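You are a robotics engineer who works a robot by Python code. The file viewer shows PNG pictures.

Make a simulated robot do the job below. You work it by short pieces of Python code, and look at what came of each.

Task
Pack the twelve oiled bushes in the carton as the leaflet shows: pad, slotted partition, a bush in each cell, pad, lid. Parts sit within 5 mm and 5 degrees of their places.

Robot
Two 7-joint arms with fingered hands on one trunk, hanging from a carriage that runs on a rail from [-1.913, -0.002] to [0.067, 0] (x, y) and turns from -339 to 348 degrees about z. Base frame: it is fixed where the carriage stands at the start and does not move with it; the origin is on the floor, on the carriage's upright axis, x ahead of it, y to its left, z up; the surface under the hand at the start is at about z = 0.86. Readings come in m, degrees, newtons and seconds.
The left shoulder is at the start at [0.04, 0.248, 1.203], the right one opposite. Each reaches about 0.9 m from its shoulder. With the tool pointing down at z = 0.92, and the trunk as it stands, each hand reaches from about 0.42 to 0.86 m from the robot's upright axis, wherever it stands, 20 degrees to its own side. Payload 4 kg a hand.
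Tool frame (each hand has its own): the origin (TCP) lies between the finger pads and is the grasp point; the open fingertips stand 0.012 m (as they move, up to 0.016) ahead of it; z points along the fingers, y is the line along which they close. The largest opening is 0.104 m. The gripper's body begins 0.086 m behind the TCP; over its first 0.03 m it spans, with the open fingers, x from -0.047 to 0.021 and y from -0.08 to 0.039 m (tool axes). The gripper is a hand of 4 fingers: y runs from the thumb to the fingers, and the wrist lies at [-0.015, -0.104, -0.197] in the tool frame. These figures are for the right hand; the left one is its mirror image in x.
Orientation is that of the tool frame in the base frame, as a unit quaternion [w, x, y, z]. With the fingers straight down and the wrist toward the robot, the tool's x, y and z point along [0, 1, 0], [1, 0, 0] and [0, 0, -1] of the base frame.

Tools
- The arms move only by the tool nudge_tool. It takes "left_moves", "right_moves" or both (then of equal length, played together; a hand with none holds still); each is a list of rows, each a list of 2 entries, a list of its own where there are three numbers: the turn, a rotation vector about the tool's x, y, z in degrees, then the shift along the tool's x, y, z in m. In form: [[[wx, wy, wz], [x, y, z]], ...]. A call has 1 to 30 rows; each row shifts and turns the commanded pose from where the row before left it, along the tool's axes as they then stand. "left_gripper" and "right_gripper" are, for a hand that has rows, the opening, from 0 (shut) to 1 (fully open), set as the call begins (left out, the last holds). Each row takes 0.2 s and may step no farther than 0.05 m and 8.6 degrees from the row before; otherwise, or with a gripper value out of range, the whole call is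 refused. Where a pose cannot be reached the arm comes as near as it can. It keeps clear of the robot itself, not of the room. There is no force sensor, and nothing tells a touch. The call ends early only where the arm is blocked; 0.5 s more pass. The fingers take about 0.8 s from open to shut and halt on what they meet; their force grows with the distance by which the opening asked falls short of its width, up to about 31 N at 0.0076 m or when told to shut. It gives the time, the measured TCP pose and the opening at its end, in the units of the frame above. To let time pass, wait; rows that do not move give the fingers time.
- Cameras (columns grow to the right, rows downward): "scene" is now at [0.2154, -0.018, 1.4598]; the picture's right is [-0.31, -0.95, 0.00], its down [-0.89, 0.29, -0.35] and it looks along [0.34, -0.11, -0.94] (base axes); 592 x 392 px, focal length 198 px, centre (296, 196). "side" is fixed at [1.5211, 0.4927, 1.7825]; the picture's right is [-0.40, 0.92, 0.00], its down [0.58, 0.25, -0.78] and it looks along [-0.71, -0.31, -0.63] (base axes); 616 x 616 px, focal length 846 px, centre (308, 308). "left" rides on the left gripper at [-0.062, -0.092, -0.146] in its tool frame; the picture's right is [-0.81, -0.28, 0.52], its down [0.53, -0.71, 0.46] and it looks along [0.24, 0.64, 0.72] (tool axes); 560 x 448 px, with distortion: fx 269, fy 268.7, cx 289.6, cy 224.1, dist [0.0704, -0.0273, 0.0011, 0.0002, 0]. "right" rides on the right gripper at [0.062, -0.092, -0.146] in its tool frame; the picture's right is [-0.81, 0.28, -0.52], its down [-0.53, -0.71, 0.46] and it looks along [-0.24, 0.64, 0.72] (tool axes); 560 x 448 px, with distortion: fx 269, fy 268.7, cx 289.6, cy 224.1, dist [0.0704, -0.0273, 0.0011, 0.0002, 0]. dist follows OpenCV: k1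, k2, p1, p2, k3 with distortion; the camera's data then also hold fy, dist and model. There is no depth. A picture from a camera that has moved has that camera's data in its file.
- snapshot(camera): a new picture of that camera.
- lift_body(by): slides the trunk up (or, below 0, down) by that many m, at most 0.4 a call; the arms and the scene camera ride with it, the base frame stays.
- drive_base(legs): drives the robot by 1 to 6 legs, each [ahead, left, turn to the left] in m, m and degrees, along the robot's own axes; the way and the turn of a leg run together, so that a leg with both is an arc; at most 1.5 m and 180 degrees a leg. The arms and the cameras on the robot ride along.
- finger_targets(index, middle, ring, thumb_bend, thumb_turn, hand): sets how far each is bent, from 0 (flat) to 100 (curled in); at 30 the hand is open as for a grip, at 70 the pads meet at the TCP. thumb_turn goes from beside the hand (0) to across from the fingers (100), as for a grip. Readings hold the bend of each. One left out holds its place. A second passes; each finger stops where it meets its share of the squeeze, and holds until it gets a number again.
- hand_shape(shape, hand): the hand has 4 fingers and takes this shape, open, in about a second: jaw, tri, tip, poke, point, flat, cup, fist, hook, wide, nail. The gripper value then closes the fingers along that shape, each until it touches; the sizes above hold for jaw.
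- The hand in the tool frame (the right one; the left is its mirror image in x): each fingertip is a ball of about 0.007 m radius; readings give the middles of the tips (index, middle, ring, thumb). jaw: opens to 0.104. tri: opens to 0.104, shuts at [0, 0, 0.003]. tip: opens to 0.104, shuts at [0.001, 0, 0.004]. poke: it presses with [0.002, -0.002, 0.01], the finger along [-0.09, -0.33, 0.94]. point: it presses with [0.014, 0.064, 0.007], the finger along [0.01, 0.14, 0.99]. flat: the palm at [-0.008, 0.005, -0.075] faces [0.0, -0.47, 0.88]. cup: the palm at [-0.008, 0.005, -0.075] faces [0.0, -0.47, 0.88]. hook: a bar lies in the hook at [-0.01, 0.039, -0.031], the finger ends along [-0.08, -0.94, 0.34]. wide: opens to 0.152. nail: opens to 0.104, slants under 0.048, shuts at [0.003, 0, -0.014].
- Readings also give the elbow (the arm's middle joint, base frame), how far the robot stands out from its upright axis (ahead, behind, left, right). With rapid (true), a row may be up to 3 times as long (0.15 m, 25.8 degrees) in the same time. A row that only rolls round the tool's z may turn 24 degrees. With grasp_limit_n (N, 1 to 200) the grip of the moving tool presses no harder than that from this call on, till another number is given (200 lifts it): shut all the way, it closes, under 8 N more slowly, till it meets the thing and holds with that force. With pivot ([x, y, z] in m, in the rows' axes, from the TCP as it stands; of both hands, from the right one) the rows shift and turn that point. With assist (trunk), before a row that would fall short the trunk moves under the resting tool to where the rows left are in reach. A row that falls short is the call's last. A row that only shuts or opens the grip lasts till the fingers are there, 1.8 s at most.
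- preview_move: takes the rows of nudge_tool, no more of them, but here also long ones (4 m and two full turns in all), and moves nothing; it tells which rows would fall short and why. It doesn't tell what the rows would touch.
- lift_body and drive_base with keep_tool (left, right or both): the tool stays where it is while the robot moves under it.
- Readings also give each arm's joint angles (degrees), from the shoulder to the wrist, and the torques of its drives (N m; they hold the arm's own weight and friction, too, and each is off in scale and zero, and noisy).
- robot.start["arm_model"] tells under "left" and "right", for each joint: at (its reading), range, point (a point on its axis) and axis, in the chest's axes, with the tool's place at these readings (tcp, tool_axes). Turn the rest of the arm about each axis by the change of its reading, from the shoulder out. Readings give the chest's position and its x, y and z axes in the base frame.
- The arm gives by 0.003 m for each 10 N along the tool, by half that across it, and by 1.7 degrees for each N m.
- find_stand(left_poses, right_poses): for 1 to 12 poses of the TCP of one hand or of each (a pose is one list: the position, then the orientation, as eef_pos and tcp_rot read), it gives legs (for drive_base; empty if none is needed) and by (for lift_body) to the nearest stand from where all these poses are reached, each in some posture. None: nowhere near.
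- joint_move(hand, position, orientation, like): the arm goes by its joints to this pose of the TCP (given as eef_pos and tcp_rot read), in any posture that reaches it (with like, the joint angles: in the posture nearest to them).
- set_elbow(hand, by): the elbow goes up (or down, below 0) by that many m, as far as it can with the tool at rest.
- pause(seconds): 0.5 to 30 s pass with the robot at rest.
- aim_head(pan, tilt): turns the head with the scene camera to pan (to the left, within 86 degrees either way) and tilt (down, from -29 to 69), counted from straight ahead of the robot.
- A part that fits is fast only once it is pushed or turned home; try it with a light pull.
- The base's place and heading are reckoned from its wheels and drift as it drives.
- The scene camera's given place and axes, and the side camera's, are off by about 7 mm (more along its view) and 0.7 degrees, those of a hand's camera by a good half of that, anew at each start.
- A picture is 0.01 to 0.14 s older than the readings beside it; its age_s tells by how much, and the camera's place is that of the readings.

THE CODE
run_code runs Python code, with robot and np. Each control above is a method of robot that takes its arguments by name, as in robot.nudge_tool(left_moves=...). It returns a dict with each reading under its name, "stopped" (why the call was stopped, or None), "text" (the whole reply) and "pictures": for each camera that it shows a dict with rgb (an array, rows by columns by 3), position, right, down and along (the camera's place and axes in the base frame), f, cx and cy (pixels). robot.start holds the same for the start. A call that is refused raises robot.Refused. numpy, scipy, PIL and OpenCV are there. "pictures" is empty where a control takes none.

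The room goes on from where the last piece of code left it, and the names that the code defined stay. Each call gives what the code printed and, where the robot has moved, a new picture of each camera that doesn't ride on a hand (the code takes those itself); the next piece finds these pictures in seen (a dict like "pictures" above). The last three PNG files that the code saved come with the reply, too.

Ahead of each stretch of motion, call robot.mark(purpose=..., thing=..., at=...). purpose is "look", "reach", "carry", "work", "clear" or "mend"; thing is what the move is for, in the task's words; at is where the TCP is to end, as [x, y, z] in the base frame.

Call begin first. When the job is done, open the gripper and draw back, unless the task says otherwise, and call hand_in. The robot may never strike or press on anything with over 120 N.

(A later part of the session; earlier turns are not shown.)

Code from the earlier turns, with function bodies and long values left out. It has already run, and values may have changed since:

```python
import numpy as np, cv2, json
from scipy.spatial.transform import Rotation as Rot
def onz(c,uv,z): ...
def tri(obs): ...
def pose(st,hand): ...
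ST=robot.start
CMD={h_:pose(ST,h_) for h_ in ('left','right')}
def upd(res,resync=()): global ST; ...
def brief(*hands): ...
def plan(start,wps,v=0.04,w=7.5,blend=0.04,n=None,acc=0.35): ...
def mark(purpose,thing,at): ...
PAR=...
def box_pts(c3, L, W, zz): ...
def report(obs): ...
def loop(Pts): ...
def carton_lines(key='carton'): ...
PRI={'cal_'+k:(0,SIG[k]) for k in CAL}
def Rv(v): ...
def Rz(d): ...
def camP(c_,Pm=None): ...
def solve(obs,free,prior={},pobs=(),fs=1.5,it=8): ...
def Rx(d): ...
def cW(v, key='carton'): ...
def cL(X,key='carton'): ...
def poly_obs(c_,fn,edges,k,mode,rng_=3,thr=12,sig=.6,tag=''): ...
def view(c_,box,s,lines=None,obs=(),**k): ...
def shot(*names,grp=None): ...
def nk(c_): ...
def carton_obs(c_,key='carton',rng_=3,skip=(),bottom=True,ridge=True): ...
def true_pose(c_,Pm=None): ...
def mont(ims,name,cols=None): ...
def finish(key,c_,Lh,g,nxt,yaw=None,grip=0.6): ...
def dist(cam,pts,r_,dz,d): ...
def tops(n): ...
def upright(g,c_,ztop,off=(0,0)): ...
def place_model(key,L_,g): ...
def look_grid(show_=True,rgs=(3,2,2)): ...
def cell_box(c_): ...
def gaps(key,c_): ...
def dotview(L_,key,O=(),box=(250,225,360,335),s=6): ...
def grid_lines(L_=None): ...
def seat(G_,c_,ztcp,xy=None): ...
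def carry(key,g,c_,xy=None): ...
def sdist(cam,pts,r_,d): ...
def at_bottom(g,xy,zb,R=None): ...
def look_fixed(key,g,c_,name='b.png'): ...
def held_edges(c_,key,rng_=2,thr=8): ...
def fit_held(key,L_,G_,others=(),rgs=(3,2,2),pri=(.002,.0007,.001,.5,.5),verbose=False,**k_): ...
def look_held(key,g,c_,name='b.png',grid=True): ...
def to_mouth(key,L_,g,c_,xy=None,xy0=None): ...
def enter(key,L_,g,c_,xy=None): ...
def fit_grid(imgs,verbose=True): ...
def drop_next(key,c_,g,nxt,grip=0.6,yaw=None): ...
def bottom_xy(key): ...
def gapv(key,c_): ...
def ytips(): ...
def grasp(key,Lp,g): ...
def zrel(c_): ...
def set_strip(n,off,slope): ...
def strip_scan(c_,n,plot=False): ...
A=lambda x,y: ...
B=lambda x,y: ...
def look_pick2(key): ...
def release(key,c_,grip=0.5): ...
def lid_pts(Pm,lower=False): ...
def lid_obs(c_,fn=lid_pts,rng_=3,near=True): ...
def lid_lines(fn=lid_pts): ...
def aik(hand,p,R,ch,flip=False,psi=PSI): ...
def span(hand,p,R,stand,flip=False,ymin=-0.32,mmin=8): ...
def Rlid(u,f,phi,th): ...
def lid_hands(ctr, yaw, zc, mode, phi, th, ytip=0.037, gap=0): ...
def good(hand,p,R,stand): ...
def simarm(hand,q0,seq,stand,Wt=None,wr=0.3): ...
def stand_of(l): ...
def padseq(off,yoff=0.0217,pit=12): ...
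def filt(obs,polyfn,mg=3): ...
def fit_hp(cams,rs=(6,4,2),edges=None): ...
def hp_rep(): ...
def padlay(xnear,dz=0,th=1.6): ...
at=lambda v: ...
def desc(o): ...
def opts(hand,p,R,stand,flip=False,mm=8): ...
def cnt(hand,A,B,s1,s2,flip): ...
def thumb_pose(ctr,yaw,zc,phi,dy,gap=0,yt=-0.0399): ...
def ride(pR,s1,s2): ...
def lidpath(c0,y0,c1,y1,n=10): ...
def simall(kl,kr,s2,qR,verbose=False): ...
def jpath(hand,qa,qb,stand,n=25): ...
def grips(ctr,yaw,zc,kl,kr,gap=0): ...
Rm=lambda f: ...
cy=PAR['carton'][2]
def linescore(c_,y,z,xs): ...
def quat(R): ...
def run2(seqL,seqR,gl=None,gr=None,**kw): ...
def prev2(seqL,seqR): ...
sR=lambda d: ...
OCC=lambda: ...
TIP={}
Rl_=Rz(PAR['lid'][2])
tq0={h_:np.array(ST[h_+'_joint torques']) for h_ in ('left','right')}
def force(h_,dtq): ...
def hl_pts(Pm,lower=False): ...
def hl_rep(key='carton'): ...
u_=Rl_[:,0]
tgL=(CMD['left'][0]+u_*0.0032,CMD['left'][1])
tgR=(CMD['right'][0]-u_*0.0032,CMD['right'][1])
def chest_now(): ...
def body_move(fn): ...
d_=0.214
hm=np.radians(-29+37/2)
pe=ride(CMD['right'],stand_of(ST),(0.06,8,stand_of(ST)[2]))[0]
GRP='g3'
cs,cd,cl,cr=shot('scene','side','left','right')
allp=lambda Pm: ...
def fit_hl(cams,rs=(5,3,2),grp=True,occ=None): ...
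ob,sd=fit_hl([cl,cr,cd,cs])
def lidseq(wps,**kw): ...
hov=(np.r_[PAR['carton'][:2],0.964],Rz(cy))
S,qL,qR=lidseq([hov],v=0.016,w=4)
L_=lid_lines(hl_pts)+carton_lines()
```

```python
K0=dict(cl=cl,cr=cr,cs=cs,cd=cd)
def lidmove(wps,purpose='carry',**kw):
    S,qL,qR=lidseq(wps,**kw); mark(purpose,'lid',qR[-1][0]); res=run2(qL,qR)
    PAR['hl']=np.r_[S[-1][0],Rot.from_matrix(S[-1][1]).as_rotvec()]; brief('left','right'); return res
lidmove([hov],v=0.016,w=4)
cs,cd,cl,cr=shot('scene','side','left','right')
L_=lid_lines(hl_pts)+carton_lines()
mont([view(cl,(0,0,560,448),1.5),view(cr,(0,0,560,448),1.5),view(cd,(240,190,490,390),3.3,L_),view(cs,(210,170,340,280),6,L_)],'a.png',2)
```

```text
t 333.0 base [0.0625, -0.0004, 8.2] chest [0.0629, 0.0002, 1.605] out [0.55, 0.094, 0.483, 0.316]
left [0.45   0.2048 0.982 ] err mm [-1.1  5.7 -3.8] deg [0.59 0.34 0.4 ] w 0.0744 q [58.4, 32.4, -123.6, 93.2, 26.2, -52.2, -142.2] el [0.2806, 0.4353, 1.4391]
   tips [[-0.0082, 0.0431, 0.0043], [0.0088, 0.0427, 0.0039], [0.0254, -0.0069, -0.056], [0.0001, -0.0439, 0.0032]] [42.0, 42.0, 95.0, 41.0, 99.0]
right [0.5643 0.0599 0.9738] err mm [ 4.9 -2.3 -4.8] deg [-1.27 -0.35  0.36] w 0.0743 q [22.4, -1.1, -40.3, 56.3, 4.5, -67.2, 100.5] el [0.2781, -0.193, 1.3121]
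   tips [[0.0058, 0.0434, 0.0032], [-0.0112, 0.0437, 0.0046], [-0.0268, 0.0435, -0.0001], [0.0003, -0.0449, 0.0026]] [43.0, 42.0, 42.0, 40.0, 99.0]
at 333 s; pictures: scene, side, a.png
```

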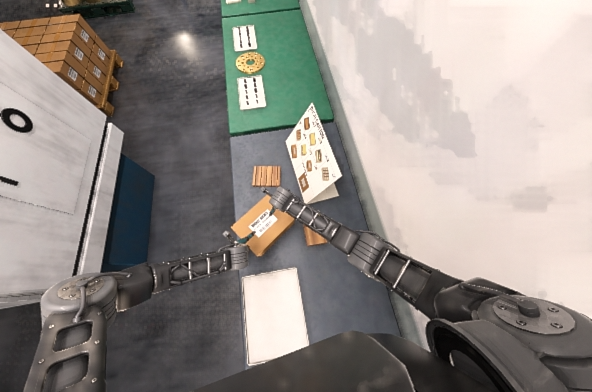

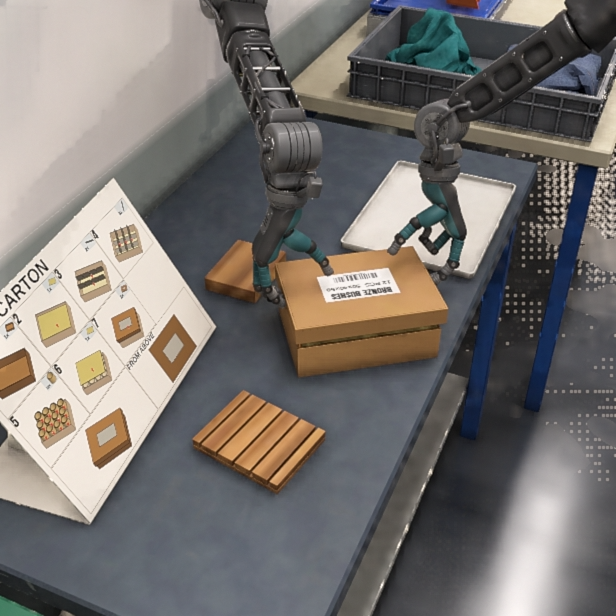

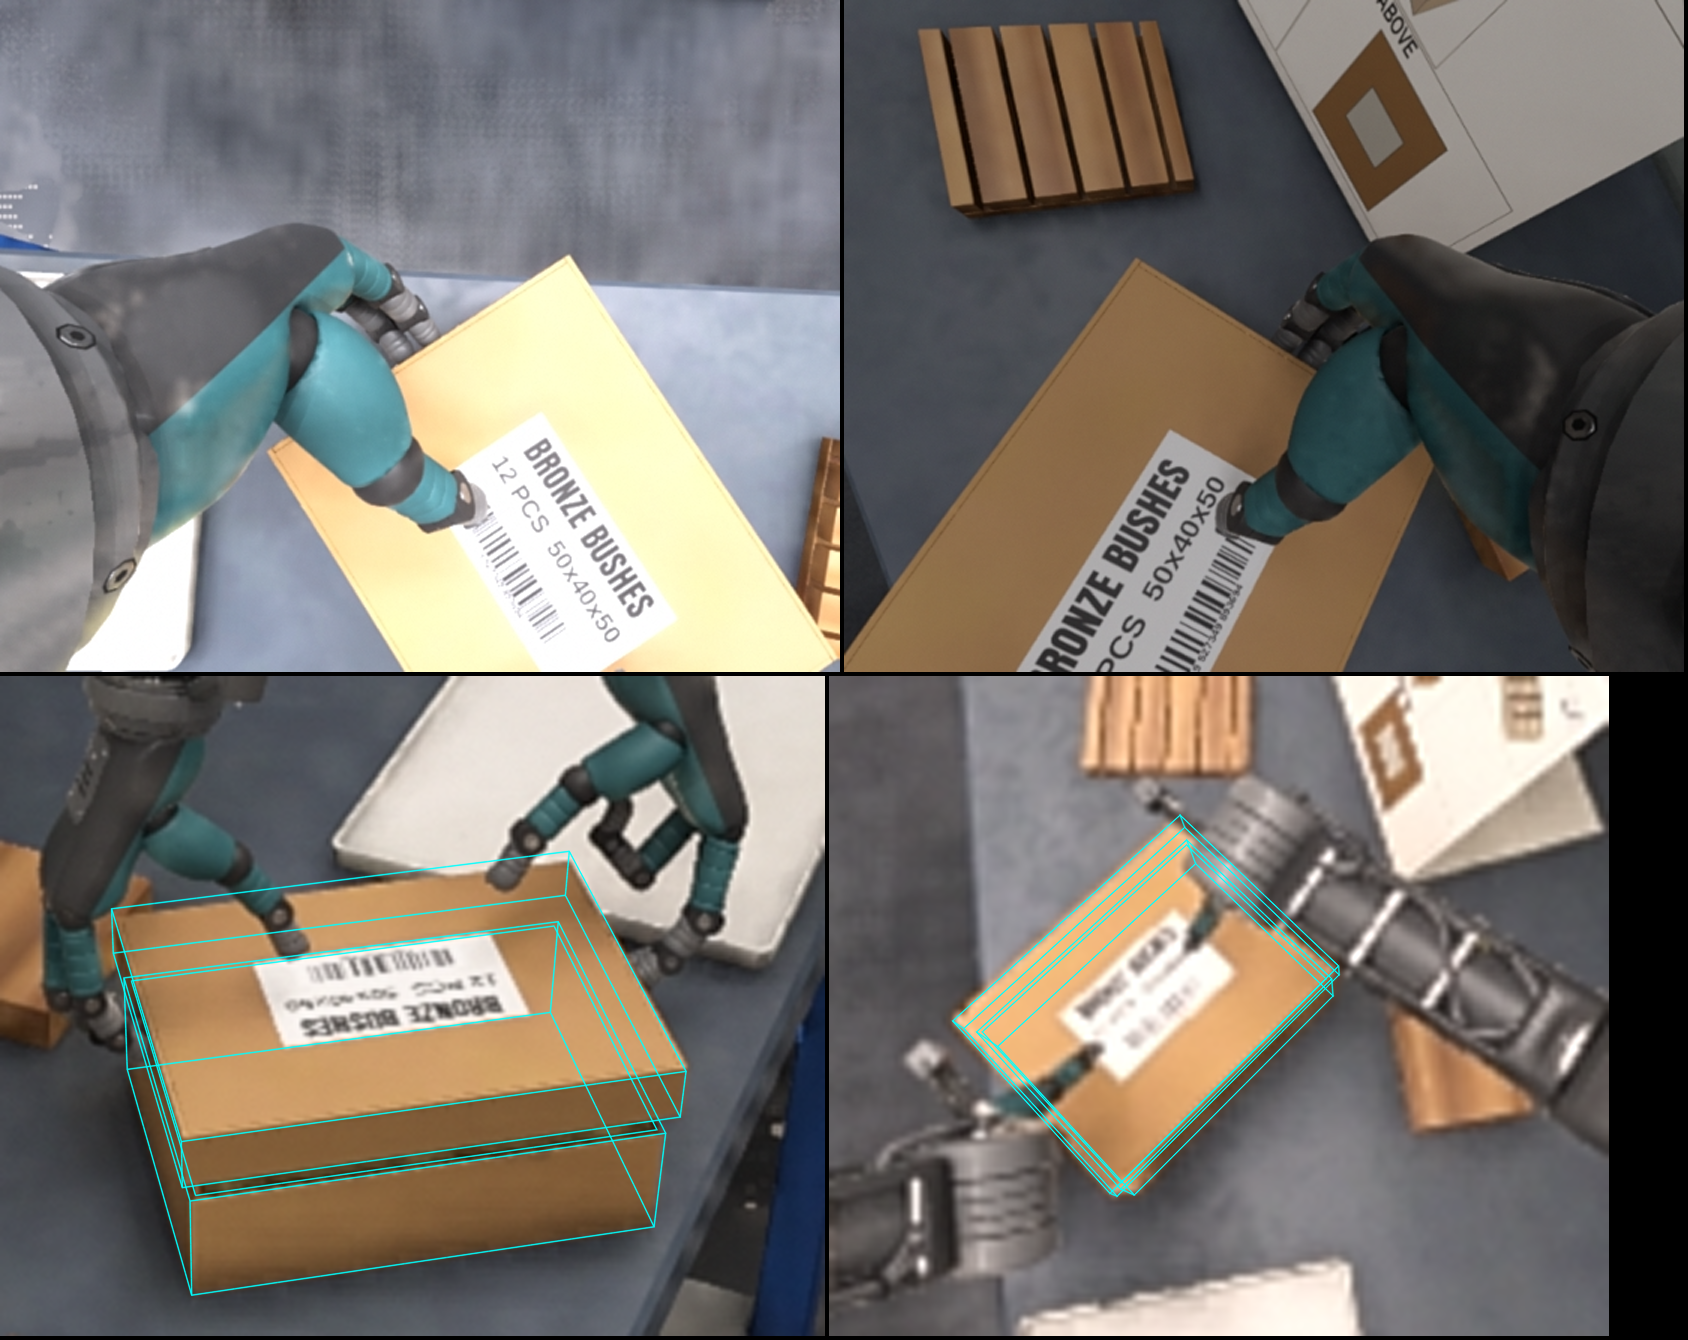

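```python
A_=[(312,73.3),(350,140),(402,100),(358.7,20.7)]; B_=[(418.7,80),(405.3,144),(468.7,136.7),(484,63.3)]; C_=[(171,384),(196,347),(173,315),(150,352)]
X=[tri([(camP(cr),np.array(a)),(camP(K0['cr']),np.array(b)),(camP(cd),np.array(c))]) for a,b,c in zip(A_,B_,C_)]
for x in X: print(x)
PAR['fa']=np.concatenate([x[0] for x in X]); fa_pts=lambda Pm:Pm['fa'].reshape(4,3)
rc=onz(camP(cd),[(245,391),(325,433),(276,482),(192,438)],0.880); print(rc)
e1=(rc[3]-rc[0]+rc[2]-rc[1])/2; e2=(rc[1]-rc[0]+rc[2]-rc[3])/2
PAR['rk']=np.r_[rc.mean(0)[:2],np.degrees(np.arctan2(e1[1],e1[0])),0.880,np.linalg.norm(e1),np.linalg.norm(e2)]
rk_pts=lambda Pm,lower=False:box_pts(Pm['rk'],Pm['rk'][4],Pm['rk'][5],Pm['zt'][0] if lower else Pm['rk'][3])
OCC=lambda:[]
PAR['hl0']=None; del PAR['hl0']
OB0=[o_ for c_ in (K0['cr'],K0['cs'],K0['cl']) for o_ in carton_obs(c_,rng_=2) if 'ridge' not in o_['tag'] and 'inner' not in o_['tag']]
hl_keep=PAR['hl'].copy(); PAR['hl']=np.r_[cW([0.0064,-0.1878,0.9708]),Rot.from_matrix(Rz(cy+48.32)).as_rotvec()]; OB0=filt(OB0,allp,4); PAR['hl']=hl_keep
def land_obs(c_,r_):
    o=poly_obs(c_,fa_pts,[0,1,2,3],'rb',1,rng_=r_,thr=6,sig=.5,tag='fa') if c_['name']!='left' else []
    return o+[dict(x,tag=x['tag'].replace('lid','rack')) for x in lid_obs(c_,rk_pts,rng_=r_,near=False)]
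def fit_hl2(cams,rs=(6,4,2,2),extra=()):
    for r_ in rs:
        ob=[]
        for c_ in cams:
            rr=min(r_,4 if c_['name']=='side' else 2) if c_['name'] in ('side','scene') else r_
            ob+=lid_obs(c_,hl_pts,rng_=rr)+filt([o_ for o_ in carton_obs(c_,rng_=2) if 'bot' in o_['tag']],allp,1.5)+filt(land_obs(c_,min(rr,4)),allp,3)
        for c_ in extra: ob+=land_obs(c_,min(r_,3))
        sd=solve(ob+OB0,[nk(c_) for c_ in list(cams)+[K0['cr'],K0['cs'],K0['cl']] if c_['name']!='side']+['hl',GRP,'fa','rk'],PRI)
    return ob,sd
ob,sd=fit_hl2([cl,cr,cd,cs],extra=[K0['cr'],K0['cs']]); hl_rep(); print(sd['hl'],PAR['g3'],PAR['rk'],PAR[nk(cr)],PAR[nk(cl)]); report(ob)
L_=lid_lines(hl_pts)+carton_lines()+loop(fa_pts(PAR))+lid_lines(rk_pts)
mont([view(cl,(0,0,560,448),1.5,L_,ob),view(cr,(0,0,560,448),1.5,L_,ob),view(cd,(260,230,470,390),4,L_,ob),view(cs,(220,155,330,265),6,L_,ob)],'a.png',2)
```

```text
(array([ 0.7549, -0.077 ,  0.876 ]), [array([-2.5, -1.6]), array([2.2, 2.5]), array([ 1.4, -0. ])])
(array([ 0.6646, -0.0883,  0.8763]), [array([-1.4, -0.7]), array([-0.9,  0.9]), array([-0.7, -0.9])])
(array([ 0.6669, -0.1234,  0.9334]), [array([0. , 0.1]), array([-1.9, -0.3]), array([-0.9, -0.7])])
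(array([ 0.7554, -0.1114,  0.9338]), [array([-2.8,  0.4]), array([-1.3,  1. ]), array([-1.4, -1.7])])
[[0.727  0.0347 0.88  ]
 [0.7567 0.1797 0.88  ]
 [0.8657 0.1537 0.88  ]
 [0.8423 0.0088 0.88  ]]
lid centre (carton frame, mm) [ -0.6   0.7 963.1] yaw/pitch/roll [-0.16  0.2   2.21]
[0.0003 0.0003 0.0003 0.0033 0.0034 0.0019] [-0.0015 -0.0011  0.0009  0.0002  0.0001 -0.0006] [  0.7989   0.0942 -10.183    0.8819   0.1188   0.1493] [-0.0001  0.0003  0.0012  0.0011 -0.0011 -0.0001] [ 0.0002  0.0005 -0.0011  0.0016 -0.0005  0.001 ]
le333 lid top0 35 med -0.09 mad 0.06
le333 lid bot1 15 med 0.11 mad 0.08
le333 lid top2 21 med -0.11 mad 0.16
le333 rack bot1 20 med -0.08 mad 0.09
ri333 lid top0 31 med 0.04 mad 0.04
ri333 lid top2 14 med 0.06 mad 0.05
ri333 lid top3 17 med 0.01 mad 0.03
ri333 fa0 15 med -0.09 mad 0.07
ri333 fa1 13 med -0.02 mad 0.02
ri333 fa2 18 med 0.00 mad 0.06
ri333 fa3 13 med -0.15 mad 0.05
ri333 rack top0 23 med -0.01 mad 0.06
ri333 rack bot1 30 med 0.01 mad 0.09
ri333 rack top2 21 med -0.21 mad 0.04
ri333 rack top3 29 med 0.06 mad 0.11
si333 lid bot0 30 med -0.25 mad 0.08
si333 lid ntop0 30 med -0.08 mad 0.08
si333 lid top1 13 med -0.16 mad 0.12
si333 lid top2 16 med -0.06 mad 0.10
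si333 lid bot3 2 med 0.74 mad 0.24
si333 lid ntop3 11 med 0.13 mad 0.01
si333 carton bot0 28 med -0.09 mad 0.04
si333 carton bot3 14 med 0.07 mad 0.07
si333 fa0 8 med 0.15 mad 0.03
si333 fa1 7 med 0.02 mad 0.06
si333 fa2 8 med 0.34 mad 0.05
si333 fa3 8 med 0.07 mad 0.03
si333 rack bot0 14 med 0.02 mad 0.06
si333 rack top1 18 med 0.01 mad 0.09
si333 rack top2 14 med -0.07 mad 0.03
si333 rack bot3 19 med -0.10 mad 0.12
sc333 lid top0 8 med 0.04 mad 0.04
sc333 lid top1 2 med 0.02 mad 0.03
sc333 lid bot2 8 med -0.52 mad 0.74
sc333 lid ntop2 7 med -0.21 mad 0.03
sc333 carton bot2 2 med 0.34 mad 0.21
sc333 fa0 3 med -0.33 mad 0.40
sc333 fa1 3 med -0.35 mad 0.25
sc333 fa2 3 med -0.18 mad 0.05
sc333 fa3 3 med -0.03 mad 0.06
sc333 rack top0 3 med -0.18 mad 0.06
sc333 rack bot2 2 med -0.16 mad 0.07
sc333 rack top3 5 med -0.30 mad 0.02
ri330 fa0 12 med -0.02 mad 0.05
ri330 fa1 12 med 0.03 mad 0.07
ri330 fa2 14 med -0.17 mad 0.07
ri330 fa3 13 med 0.11 mad 0.09
ri330 rack bot1 19 med -0.01 mad 0.05
ri330 rack bot2 15 med 1.30 mad 0.14
sc330 fa0 3 med -0.12 mad 0.02
sc330 fa1 3 med -0.45 mad 0.21
sc330 fa2 2 med -0.19 mad 0.11
sc330 fa3 3 med 0.11 mad 0.05
sc330 rack top0 3 med -0.02 mad 0.02
sc330 rack bot1 5 med 0.32 mad 0.04
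sc330 rack bot2 3 med -0.30 mad 0.01
sc330 rack top3 5 med -0.20 mad 0.04
at 333 s; pictures: a.png
```

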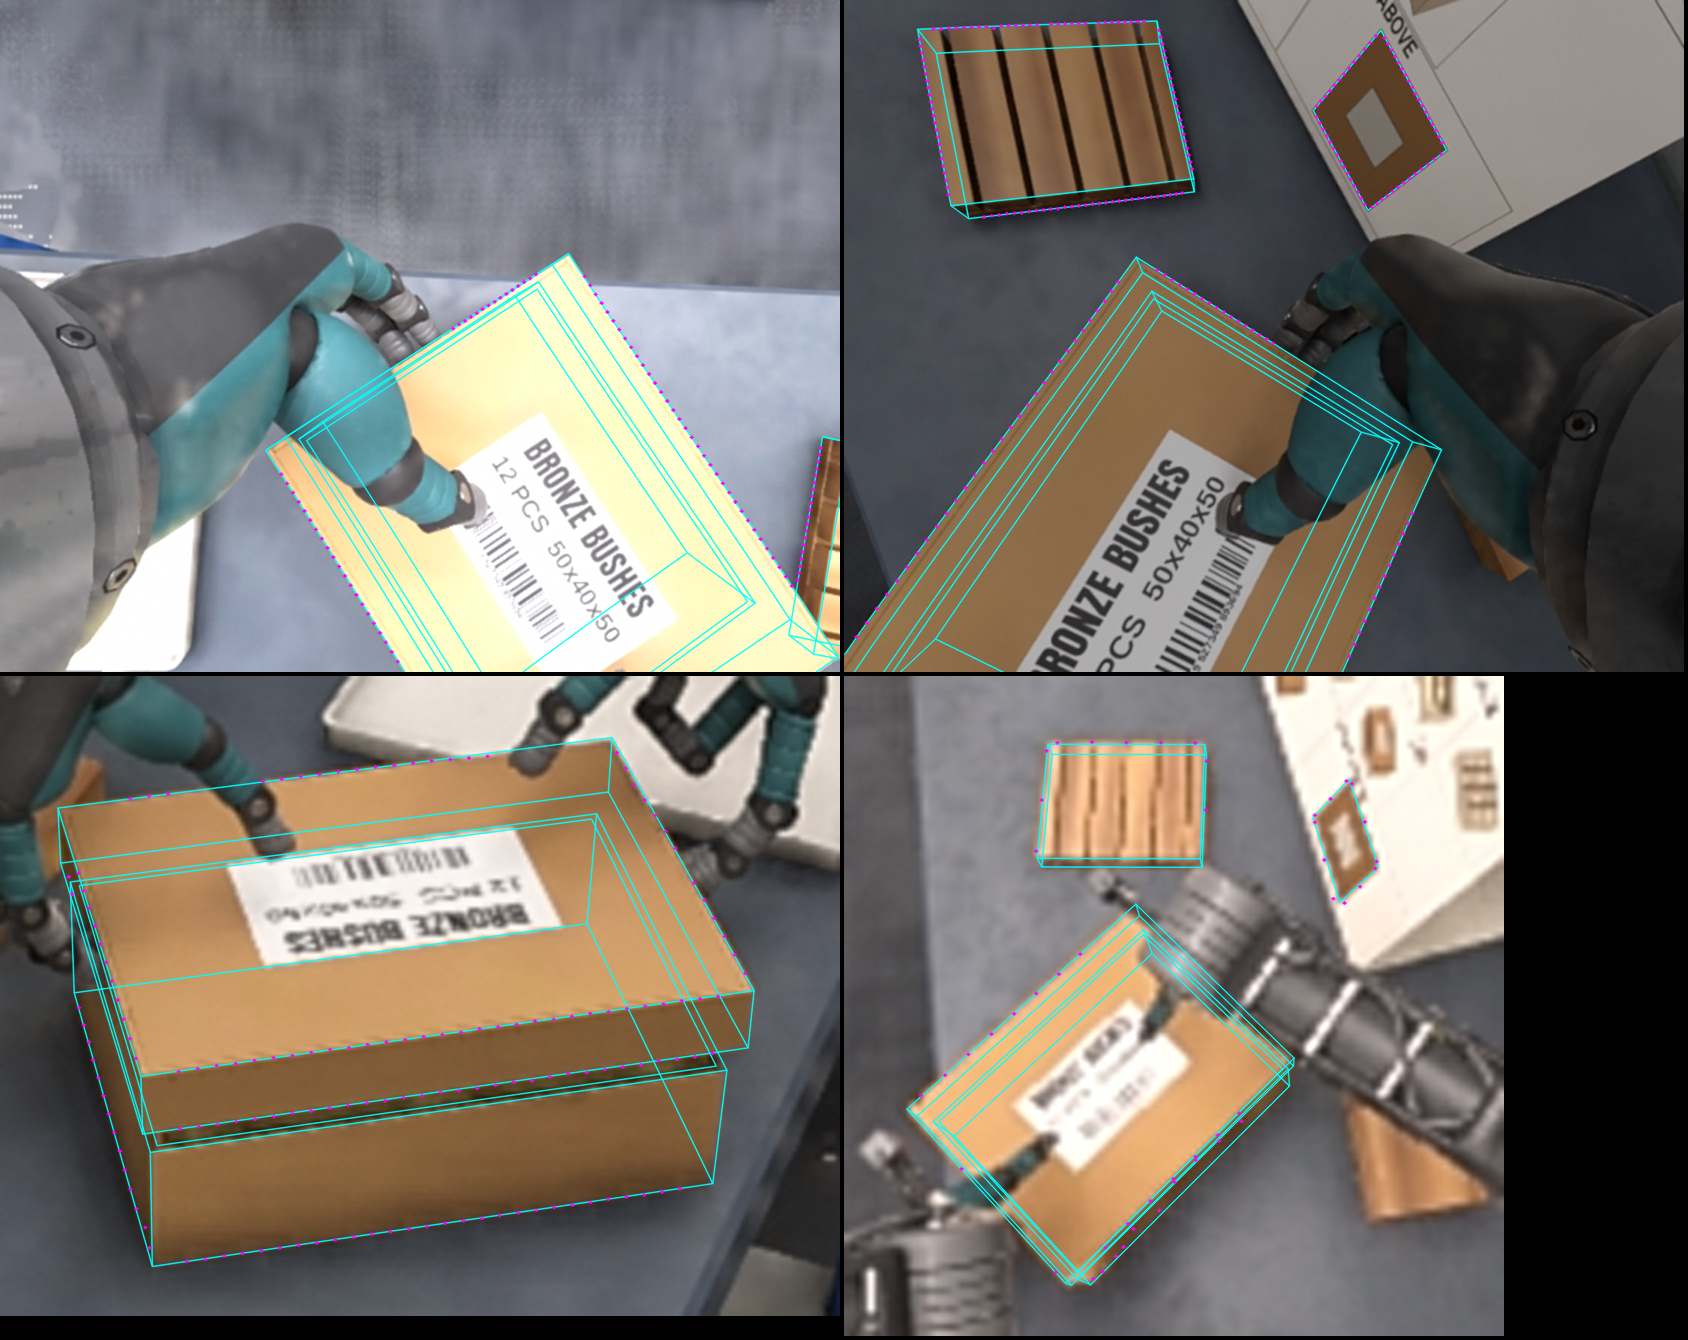

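```python
lidmove([(np.r_[PAR['carton'][:2],0.954],Rz(cy))],n=4)
cs,cd,cl,cr=shot('scene','side','left','right')
ob,sd=fit_hl2([cl,cr,cd,cs],rs=(4,3,2,2),extra=[K0['cr'],K0['cs']]); hl_rep(); print(sd['hl'],PAR['g3'],PAR[nk(cr)],PAR[nk(cl)]); report([o_ for o_ in ob if 'lid' in o_['tag']])
L_=lid_lines(hl_pts)+carton_lines()+loop(fa_pts(PAR))+lid_lines(rk_pts)
mont([view(cl,(0,0,560,448),1.5,L_,ob),view(cr,(0,0,560,448),1.5,L_,ob),view(cd,(260,230,470,390),4,L_,ob),view(cd,(260,230,470,390),4)],'a.png',2)
```

```text
t 334.3 base [0.0625, -0.0004, 8.2] chest [0.0629, 0.0003, 1.6054] out [0.553, 0.094, 0.48, 0.316]
left [0.4487 0.2036 0.9727] err mm [-2.6  5.  -4.2] deg [ 0.75 -0.04  0.47] w 0.0755 q [58.0, 31.9, -123.5, 91.1, 28.3, -49.6, -143.5] el [0.281, 0.4341, 1.4375]
   tips [[-0.0083, 0.0431, 0.0037], [0.0098, 0.0438, 0.0038], [0.0254, -0.0069, -0.056], [0.0001, -0.0439, 0.0032]] [42.0, 42.0, 95.0, 41.0, 99.0]
right [0.564 0.059 0.965] err mm [ 4.1 -2.8 -4.9] deg [-0.63 -0.33  0.36] w 0.0748 q [25.5, -1.3, -43.9, 51.4, 8.1, -66.4, 101.7] el [0.291, -0.1884, 1.3225]
   tips [[0.0058, 0.0434, 0.0032], [-0.0112, 0.0437, 0.0046], [-0.0268, 0.0435, -0.0001], [0.0003, -0.0449, 0.0026]] [42.0, 42.0, 42.0, 40.0, 99.0]
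lid centre (carton frame, mm) [ -0.1   0.6 954.1] yaw/pitch/roll [ 0.1   0.25 -0.75]
[0.0003 0.0003 0.0003 0.0039 0.0036 0.0019] [-0.0015 -0.0012  0.0007  0.0002  0.0005  0.0006] [ 0.0004  0.0002  0.0009  0.0007 -0.0002  0.0011] [-0.0001  0.0005 -0.0013  0.0019  0.0003  0.0007]
le334 lid top0 38 med -0.17 mad 0.08
le334 lid bot1 15 med 0.18 mad 0.06
le334 lid top2 21 med -0.17 mad 0.19
ri334 lid top0 31 med 0.06 mad 0.03
ri334 lid top2 15 med 0.09 mad 0.02
ri334 lid top3 17 med 0.07 mad 0.03
si334 lid ntop0 30 med -0.22 mad 0.07
si334 lid top1 15 med 0.01 mad 0.11
si334 lid top2 16 med -0.06 mad 0.06
si334 lid bot3 2 med 0.65 mad 0.14
si334 lid ntop3 12 med 0.02 mad 0.03
sc334 lid top0 9 med 0.04 mad 0.07
sc334 lid top1 3 med 0.03 mad 0.04
sc334 lid bot2 9 med -0.21 mad 0.14
sc334 lid ntop2 8 med -0.18 mad 0.02
at 334 s; pictures: scene, side, a.png
```

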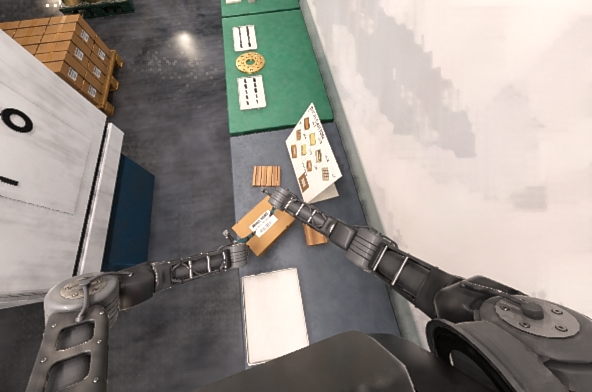

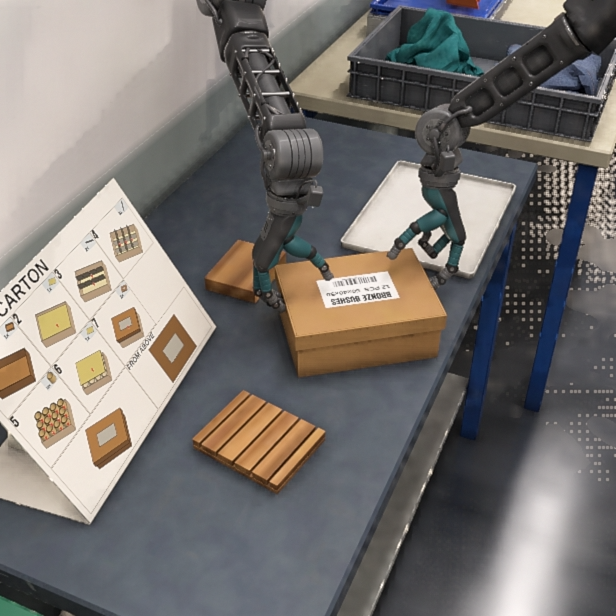

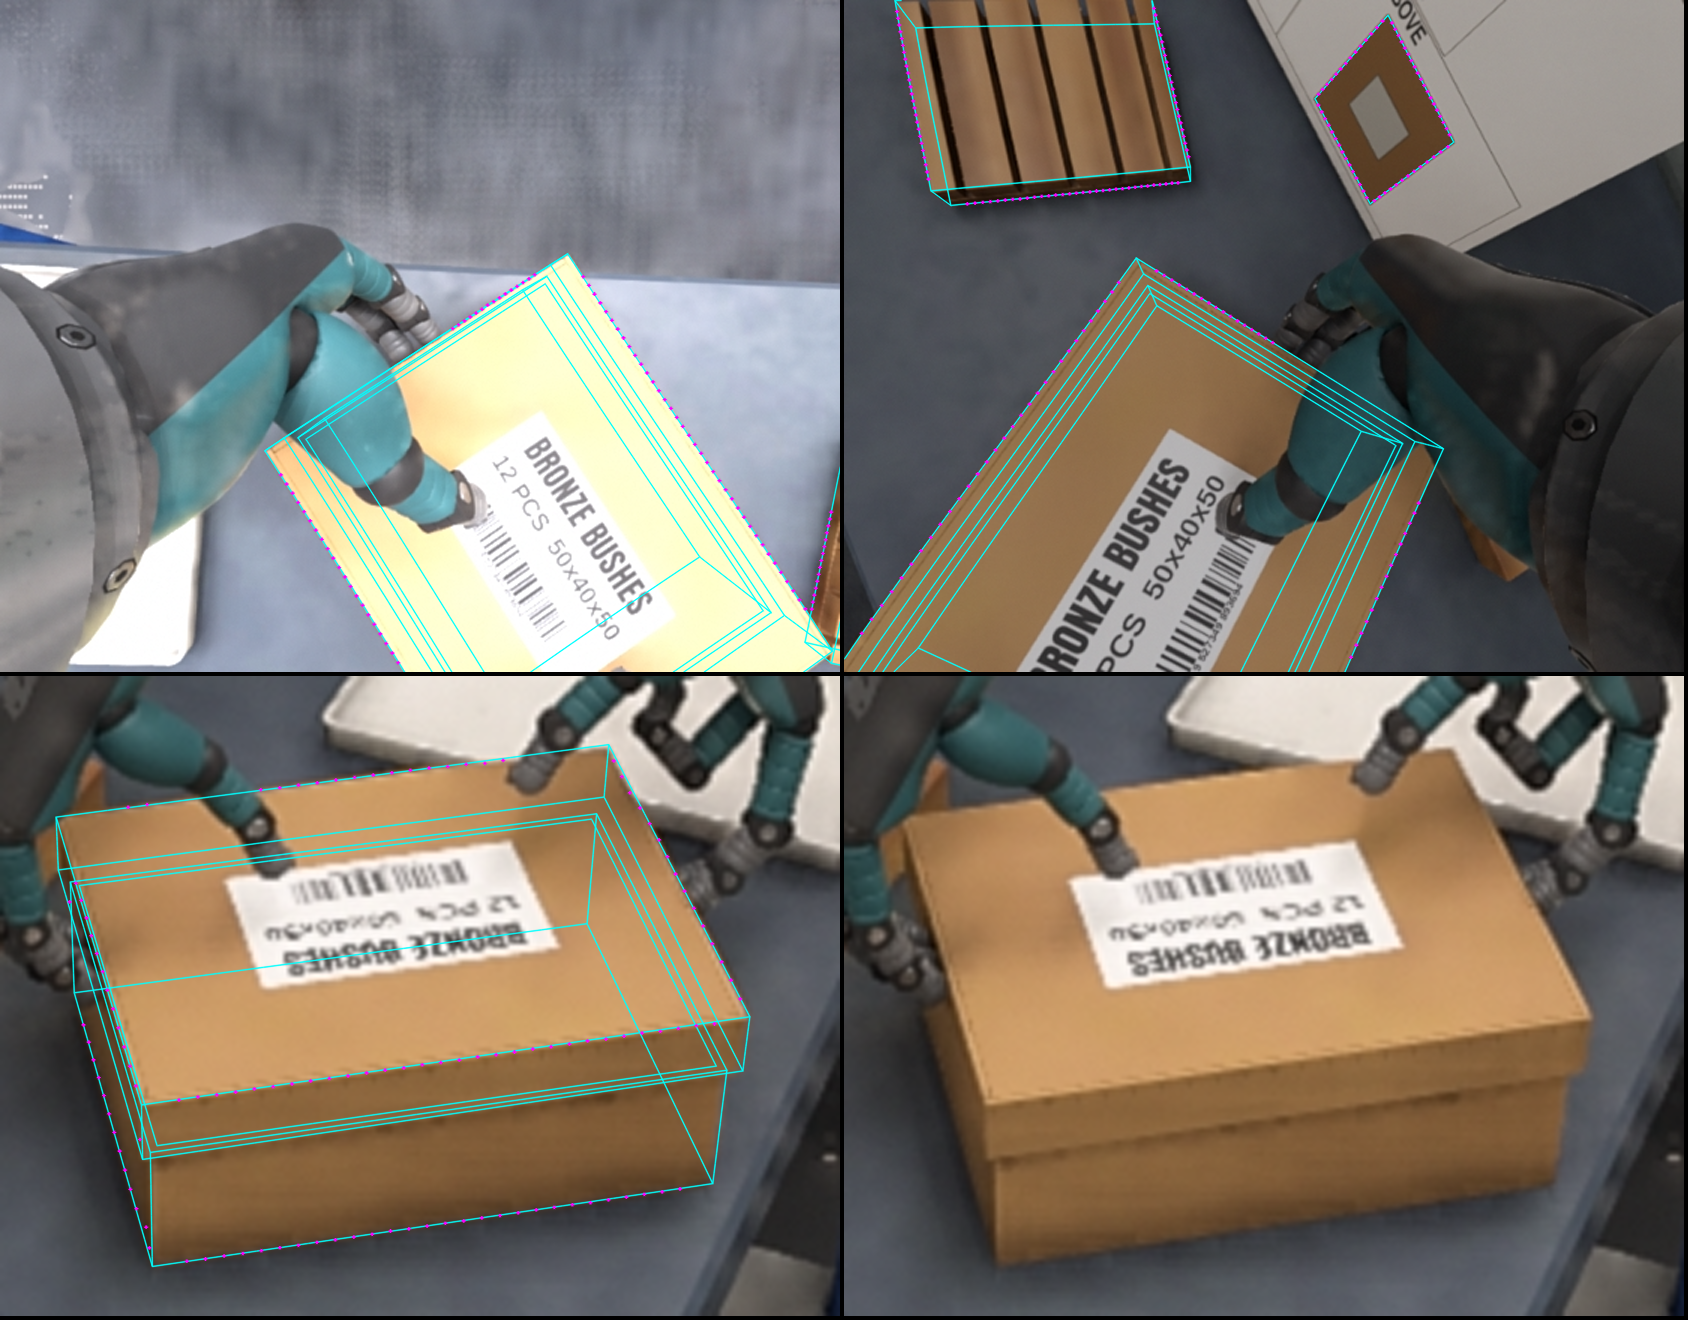

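```python
tqA={h_:np.array(ST[h_+'_joint torques']) for h_ in ('left','right')}; pA={h_:pose(ST,h_)[0] for h_ in tqA}
lidmove([(np.r_[PAR['carton'][:2],0.942],Rz(cy)@Rx(-0.2))],n=5)
for h_ in tqA: print(h_,'moved',np.round((pose(ST,h_)[0]-pA[h_])@Rz(cy)*1000,1),'dF',np.round(force(h_,np.array(ST[h_+'_joint torques'])-tqA[h_])[0]@Rz(cy),1))
cs,cd,cl,cr=shot('scene','side','left','right')
ob,sd=fit_hl2([cl,cr,cd,cs],rs=(6,4,2,2),extra=[K0['cr'],K0['cs']]); hl_rep()
L_=lid_lines(hl_pts)+carton_lines()+loop(fa_pts(PAR))+lid_lines(rk_pts)
mont([view(cl,(0,0,560,448),1.5,L_,ob),view(cr,(0,0,560,448),1.5,L_,ob),view(cd,(260,230,470,390),4,L_,ob),view(cd,(260,230,470,390),4)],'a.png',2)
```

```text
t 335.7 base [0.0625, -0.0004, 8.2] chest [0.0629, 0.0003, 1.6049] out [0.552, 0.094, 0.475, 0.317]
left [0.4491 0.2046 0.9604] err mm [-1.7  6.4 -3.8] deg [0.56 0.06 0.35] w 0.0742 q [56.4, 30.8, -123.5, 88.6, 26.9, -48.4, -142.9] el [0.2783, 0.4253, 1.4289]
   tips [[-0.0083, 0.0431, 0.0037], [0.0087, 0.0436, 0.0043], [0.0254, -0.0069, -0.056], [0.0001, -0.0439, 0.0032]] [42.0, 42.0, 95.0, 41.0, 99.0]
right [0.5634 0.0582 0.9538] err mm [ 4.2 -3.  -4.3] deg [-0.92  0.01  0.26] w 0.0759 q [27.2, -0.9, -47.9, 48.2, 10.7, -63.6, 103.9] el [0.2996, -0.1886, 1.3224]
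   tips [[0.0072, 0.044, 0.0034], [-0.0113, 0.0445, 0.004], [-0.0268, 0.0435, -0.0001], [0.0003, -0.0449, 0.0026]] [42.0, 42.0, 42.0, 40.0, 99.0]
left moved [ -0.6   0.9 -12.3] dF [-1.  -0.6  0.6]
right moved [  0.3  -1.  -11.2] dF [ 1.4  0.2 -0.1]
lid centre (carton frame, mm) [  0.1   0.2 941.7] yaw/pitch/roll [-0.17  0.23  0.23]
at 336 s; pictures: scene, side, a.png
```

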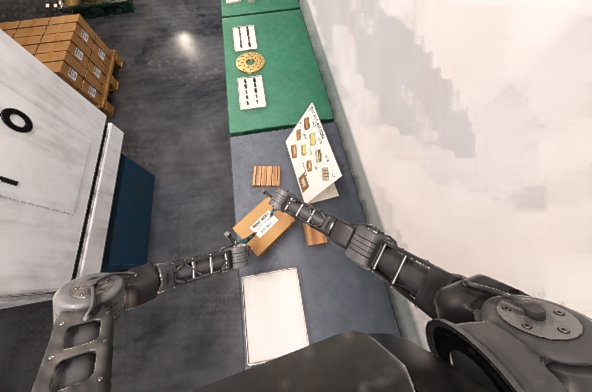

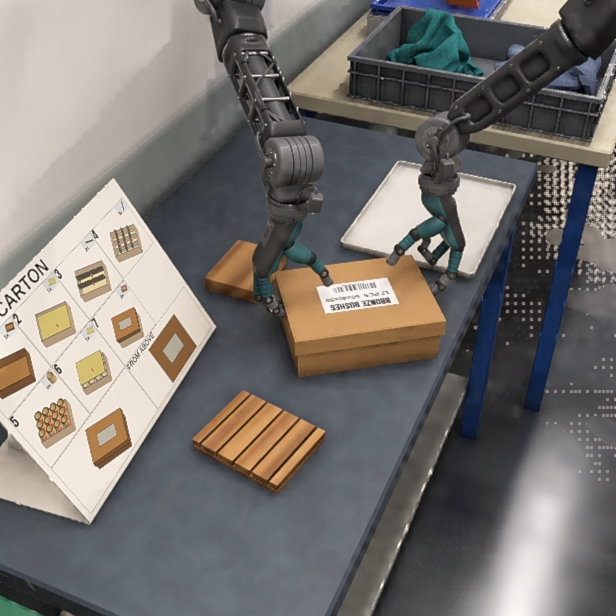

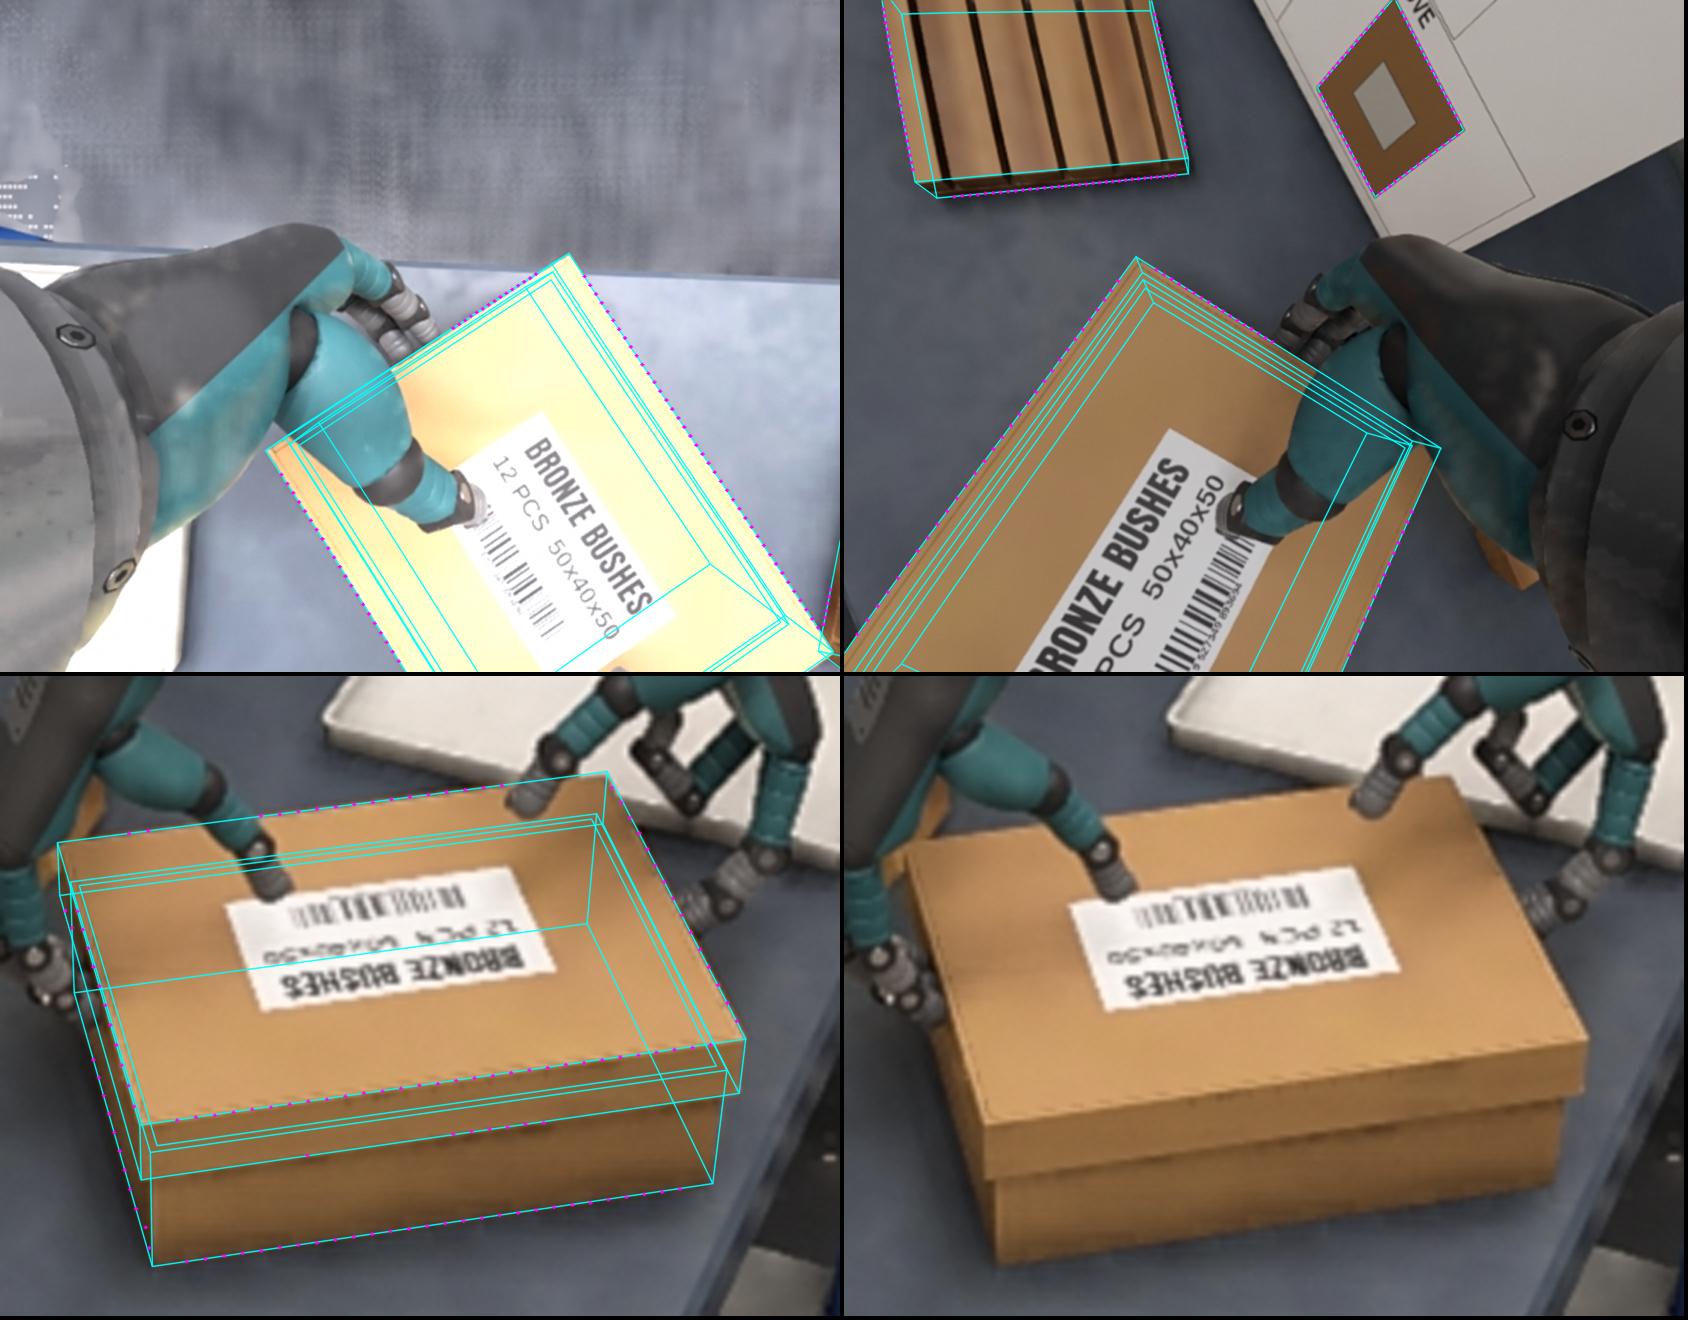

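```python
tqA={h_:np.array(ST[h_+'_joint torques']) for h_ in ('left','right')}; pA={h_:pose(ST,h_)[0] for h_ in tqA}
lidmove([(np.r_[PAR['carton'][:2],0.9215],Rz(cy))],purpose='work',n=6)
for h_ in tqA: print(h_,'moved',np.round((pose(ST,h_)[0]-pA[h_])@Rz(cy)*1000,1),'dF',np.round(force(h_,np.array(ST[h_+'_joint torques'])-tqA[h_])[0]@Rz(cy),1))
cs,cd,cl,cr=shot('scene','side','left','right')
PAR['hl'][2]=0.926
ob,sd=fit_hl2([cl,cr,cd,cs],rs=(6,4,2,2),extra=[K0['cr'],K0['cs']]); hl_rep()
for c_ in (cl,cr):
    tp=true_pose(c_); h_=c_['name']; print(h_,np.round((tp[0]-CMD[h_][0])@Rz(cy)*1000,1)); print(np.round(cL(tp[0]+np.array(ST[h_+'_fingertips'])@tp[1].T)*1000,1))
L_=lid_lines(hl_pts)+carton_lines()+loop(fa_pts(PAR))+lid_lines(rk_pts)
mont([view(cl,(0,0,560,448),1.5,L_,ob),view(cr,(0,0,560,448),1.5,L_,ob),view(cd,(260,230,470,390),4,L_,ob),view(cd,(260,230,470,390),4)],'a.png',2)
```

```text
t 337.3 base [0.0625, -0.0004, 8.2] chest [0.0639, 0.0007, 1.604] out [0.552, 0.094, 0.466, 0.315]
left [0.4495 0.2055 0.9418] err mm [-0.9  7.4 -1.9] deg [0.79 0.19 0.35] w 0.0737 q [54.2, 29.0, -123.5, 84.1, 26.6, -46.2, -142.6] el [0.2809, 0.4171, 1.4173]
   tips [[-0.0082, 0.0415, 0.0027], [0.0087, 0.0422, 0.0027], [0.0254, -0.0069, -0.056], [0.0001, -0.0439, 0.0032]] [43.0, 43.0, 95.0, 41.0, 99.0]
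right [0.5637 0.0584 0.9337] err mm [ 4.5 -3.  -4.6] deg [-1.08 -0.52  0.32] w 0.0743 q [31.0, -1.8, -55.6, 40.4, 15.9, -58.2, 106.8] el [0.3098, -0.1801, 1.3362]
   tips [[0.0054, 0.0437, 0.0041], [-0.0108, 0.0416, 0.004], [-0.0268, 0.0435, -0.0001], [0.0003, -0.0449, 0.0026]] [43.0, 43.0, 42.0, 40.0, 99.0]
left moved [ -0.5   0.9 -18.6] dF [ 2.6  1.  -7.1]
right moved [  0.    0.4 -20.1] dF [-0.9  2.  -5.2]
lid centre (carton frame, mm) [  0.   -0.4 925.1] yaw/pitch/roll [-0.27  0.13 -0.  ]
left [-5.   2.3 -0. ]
[[-125.     7.5  917.2]
 [-125.4   -8.7  912.2]
 [-128.1  -45.6  981.2]
 [ -61.2  -15.7  969.7]]
right [ 4.3  0.6 -1.7]
[[124.2   7.  912.9]
 [122.5  -9.3 912. ]
 [126.2 -25.4 912.6]
 [ 47.2  -4.2 955.7]]
at 337 s; pictures: scene, side, a.png
```

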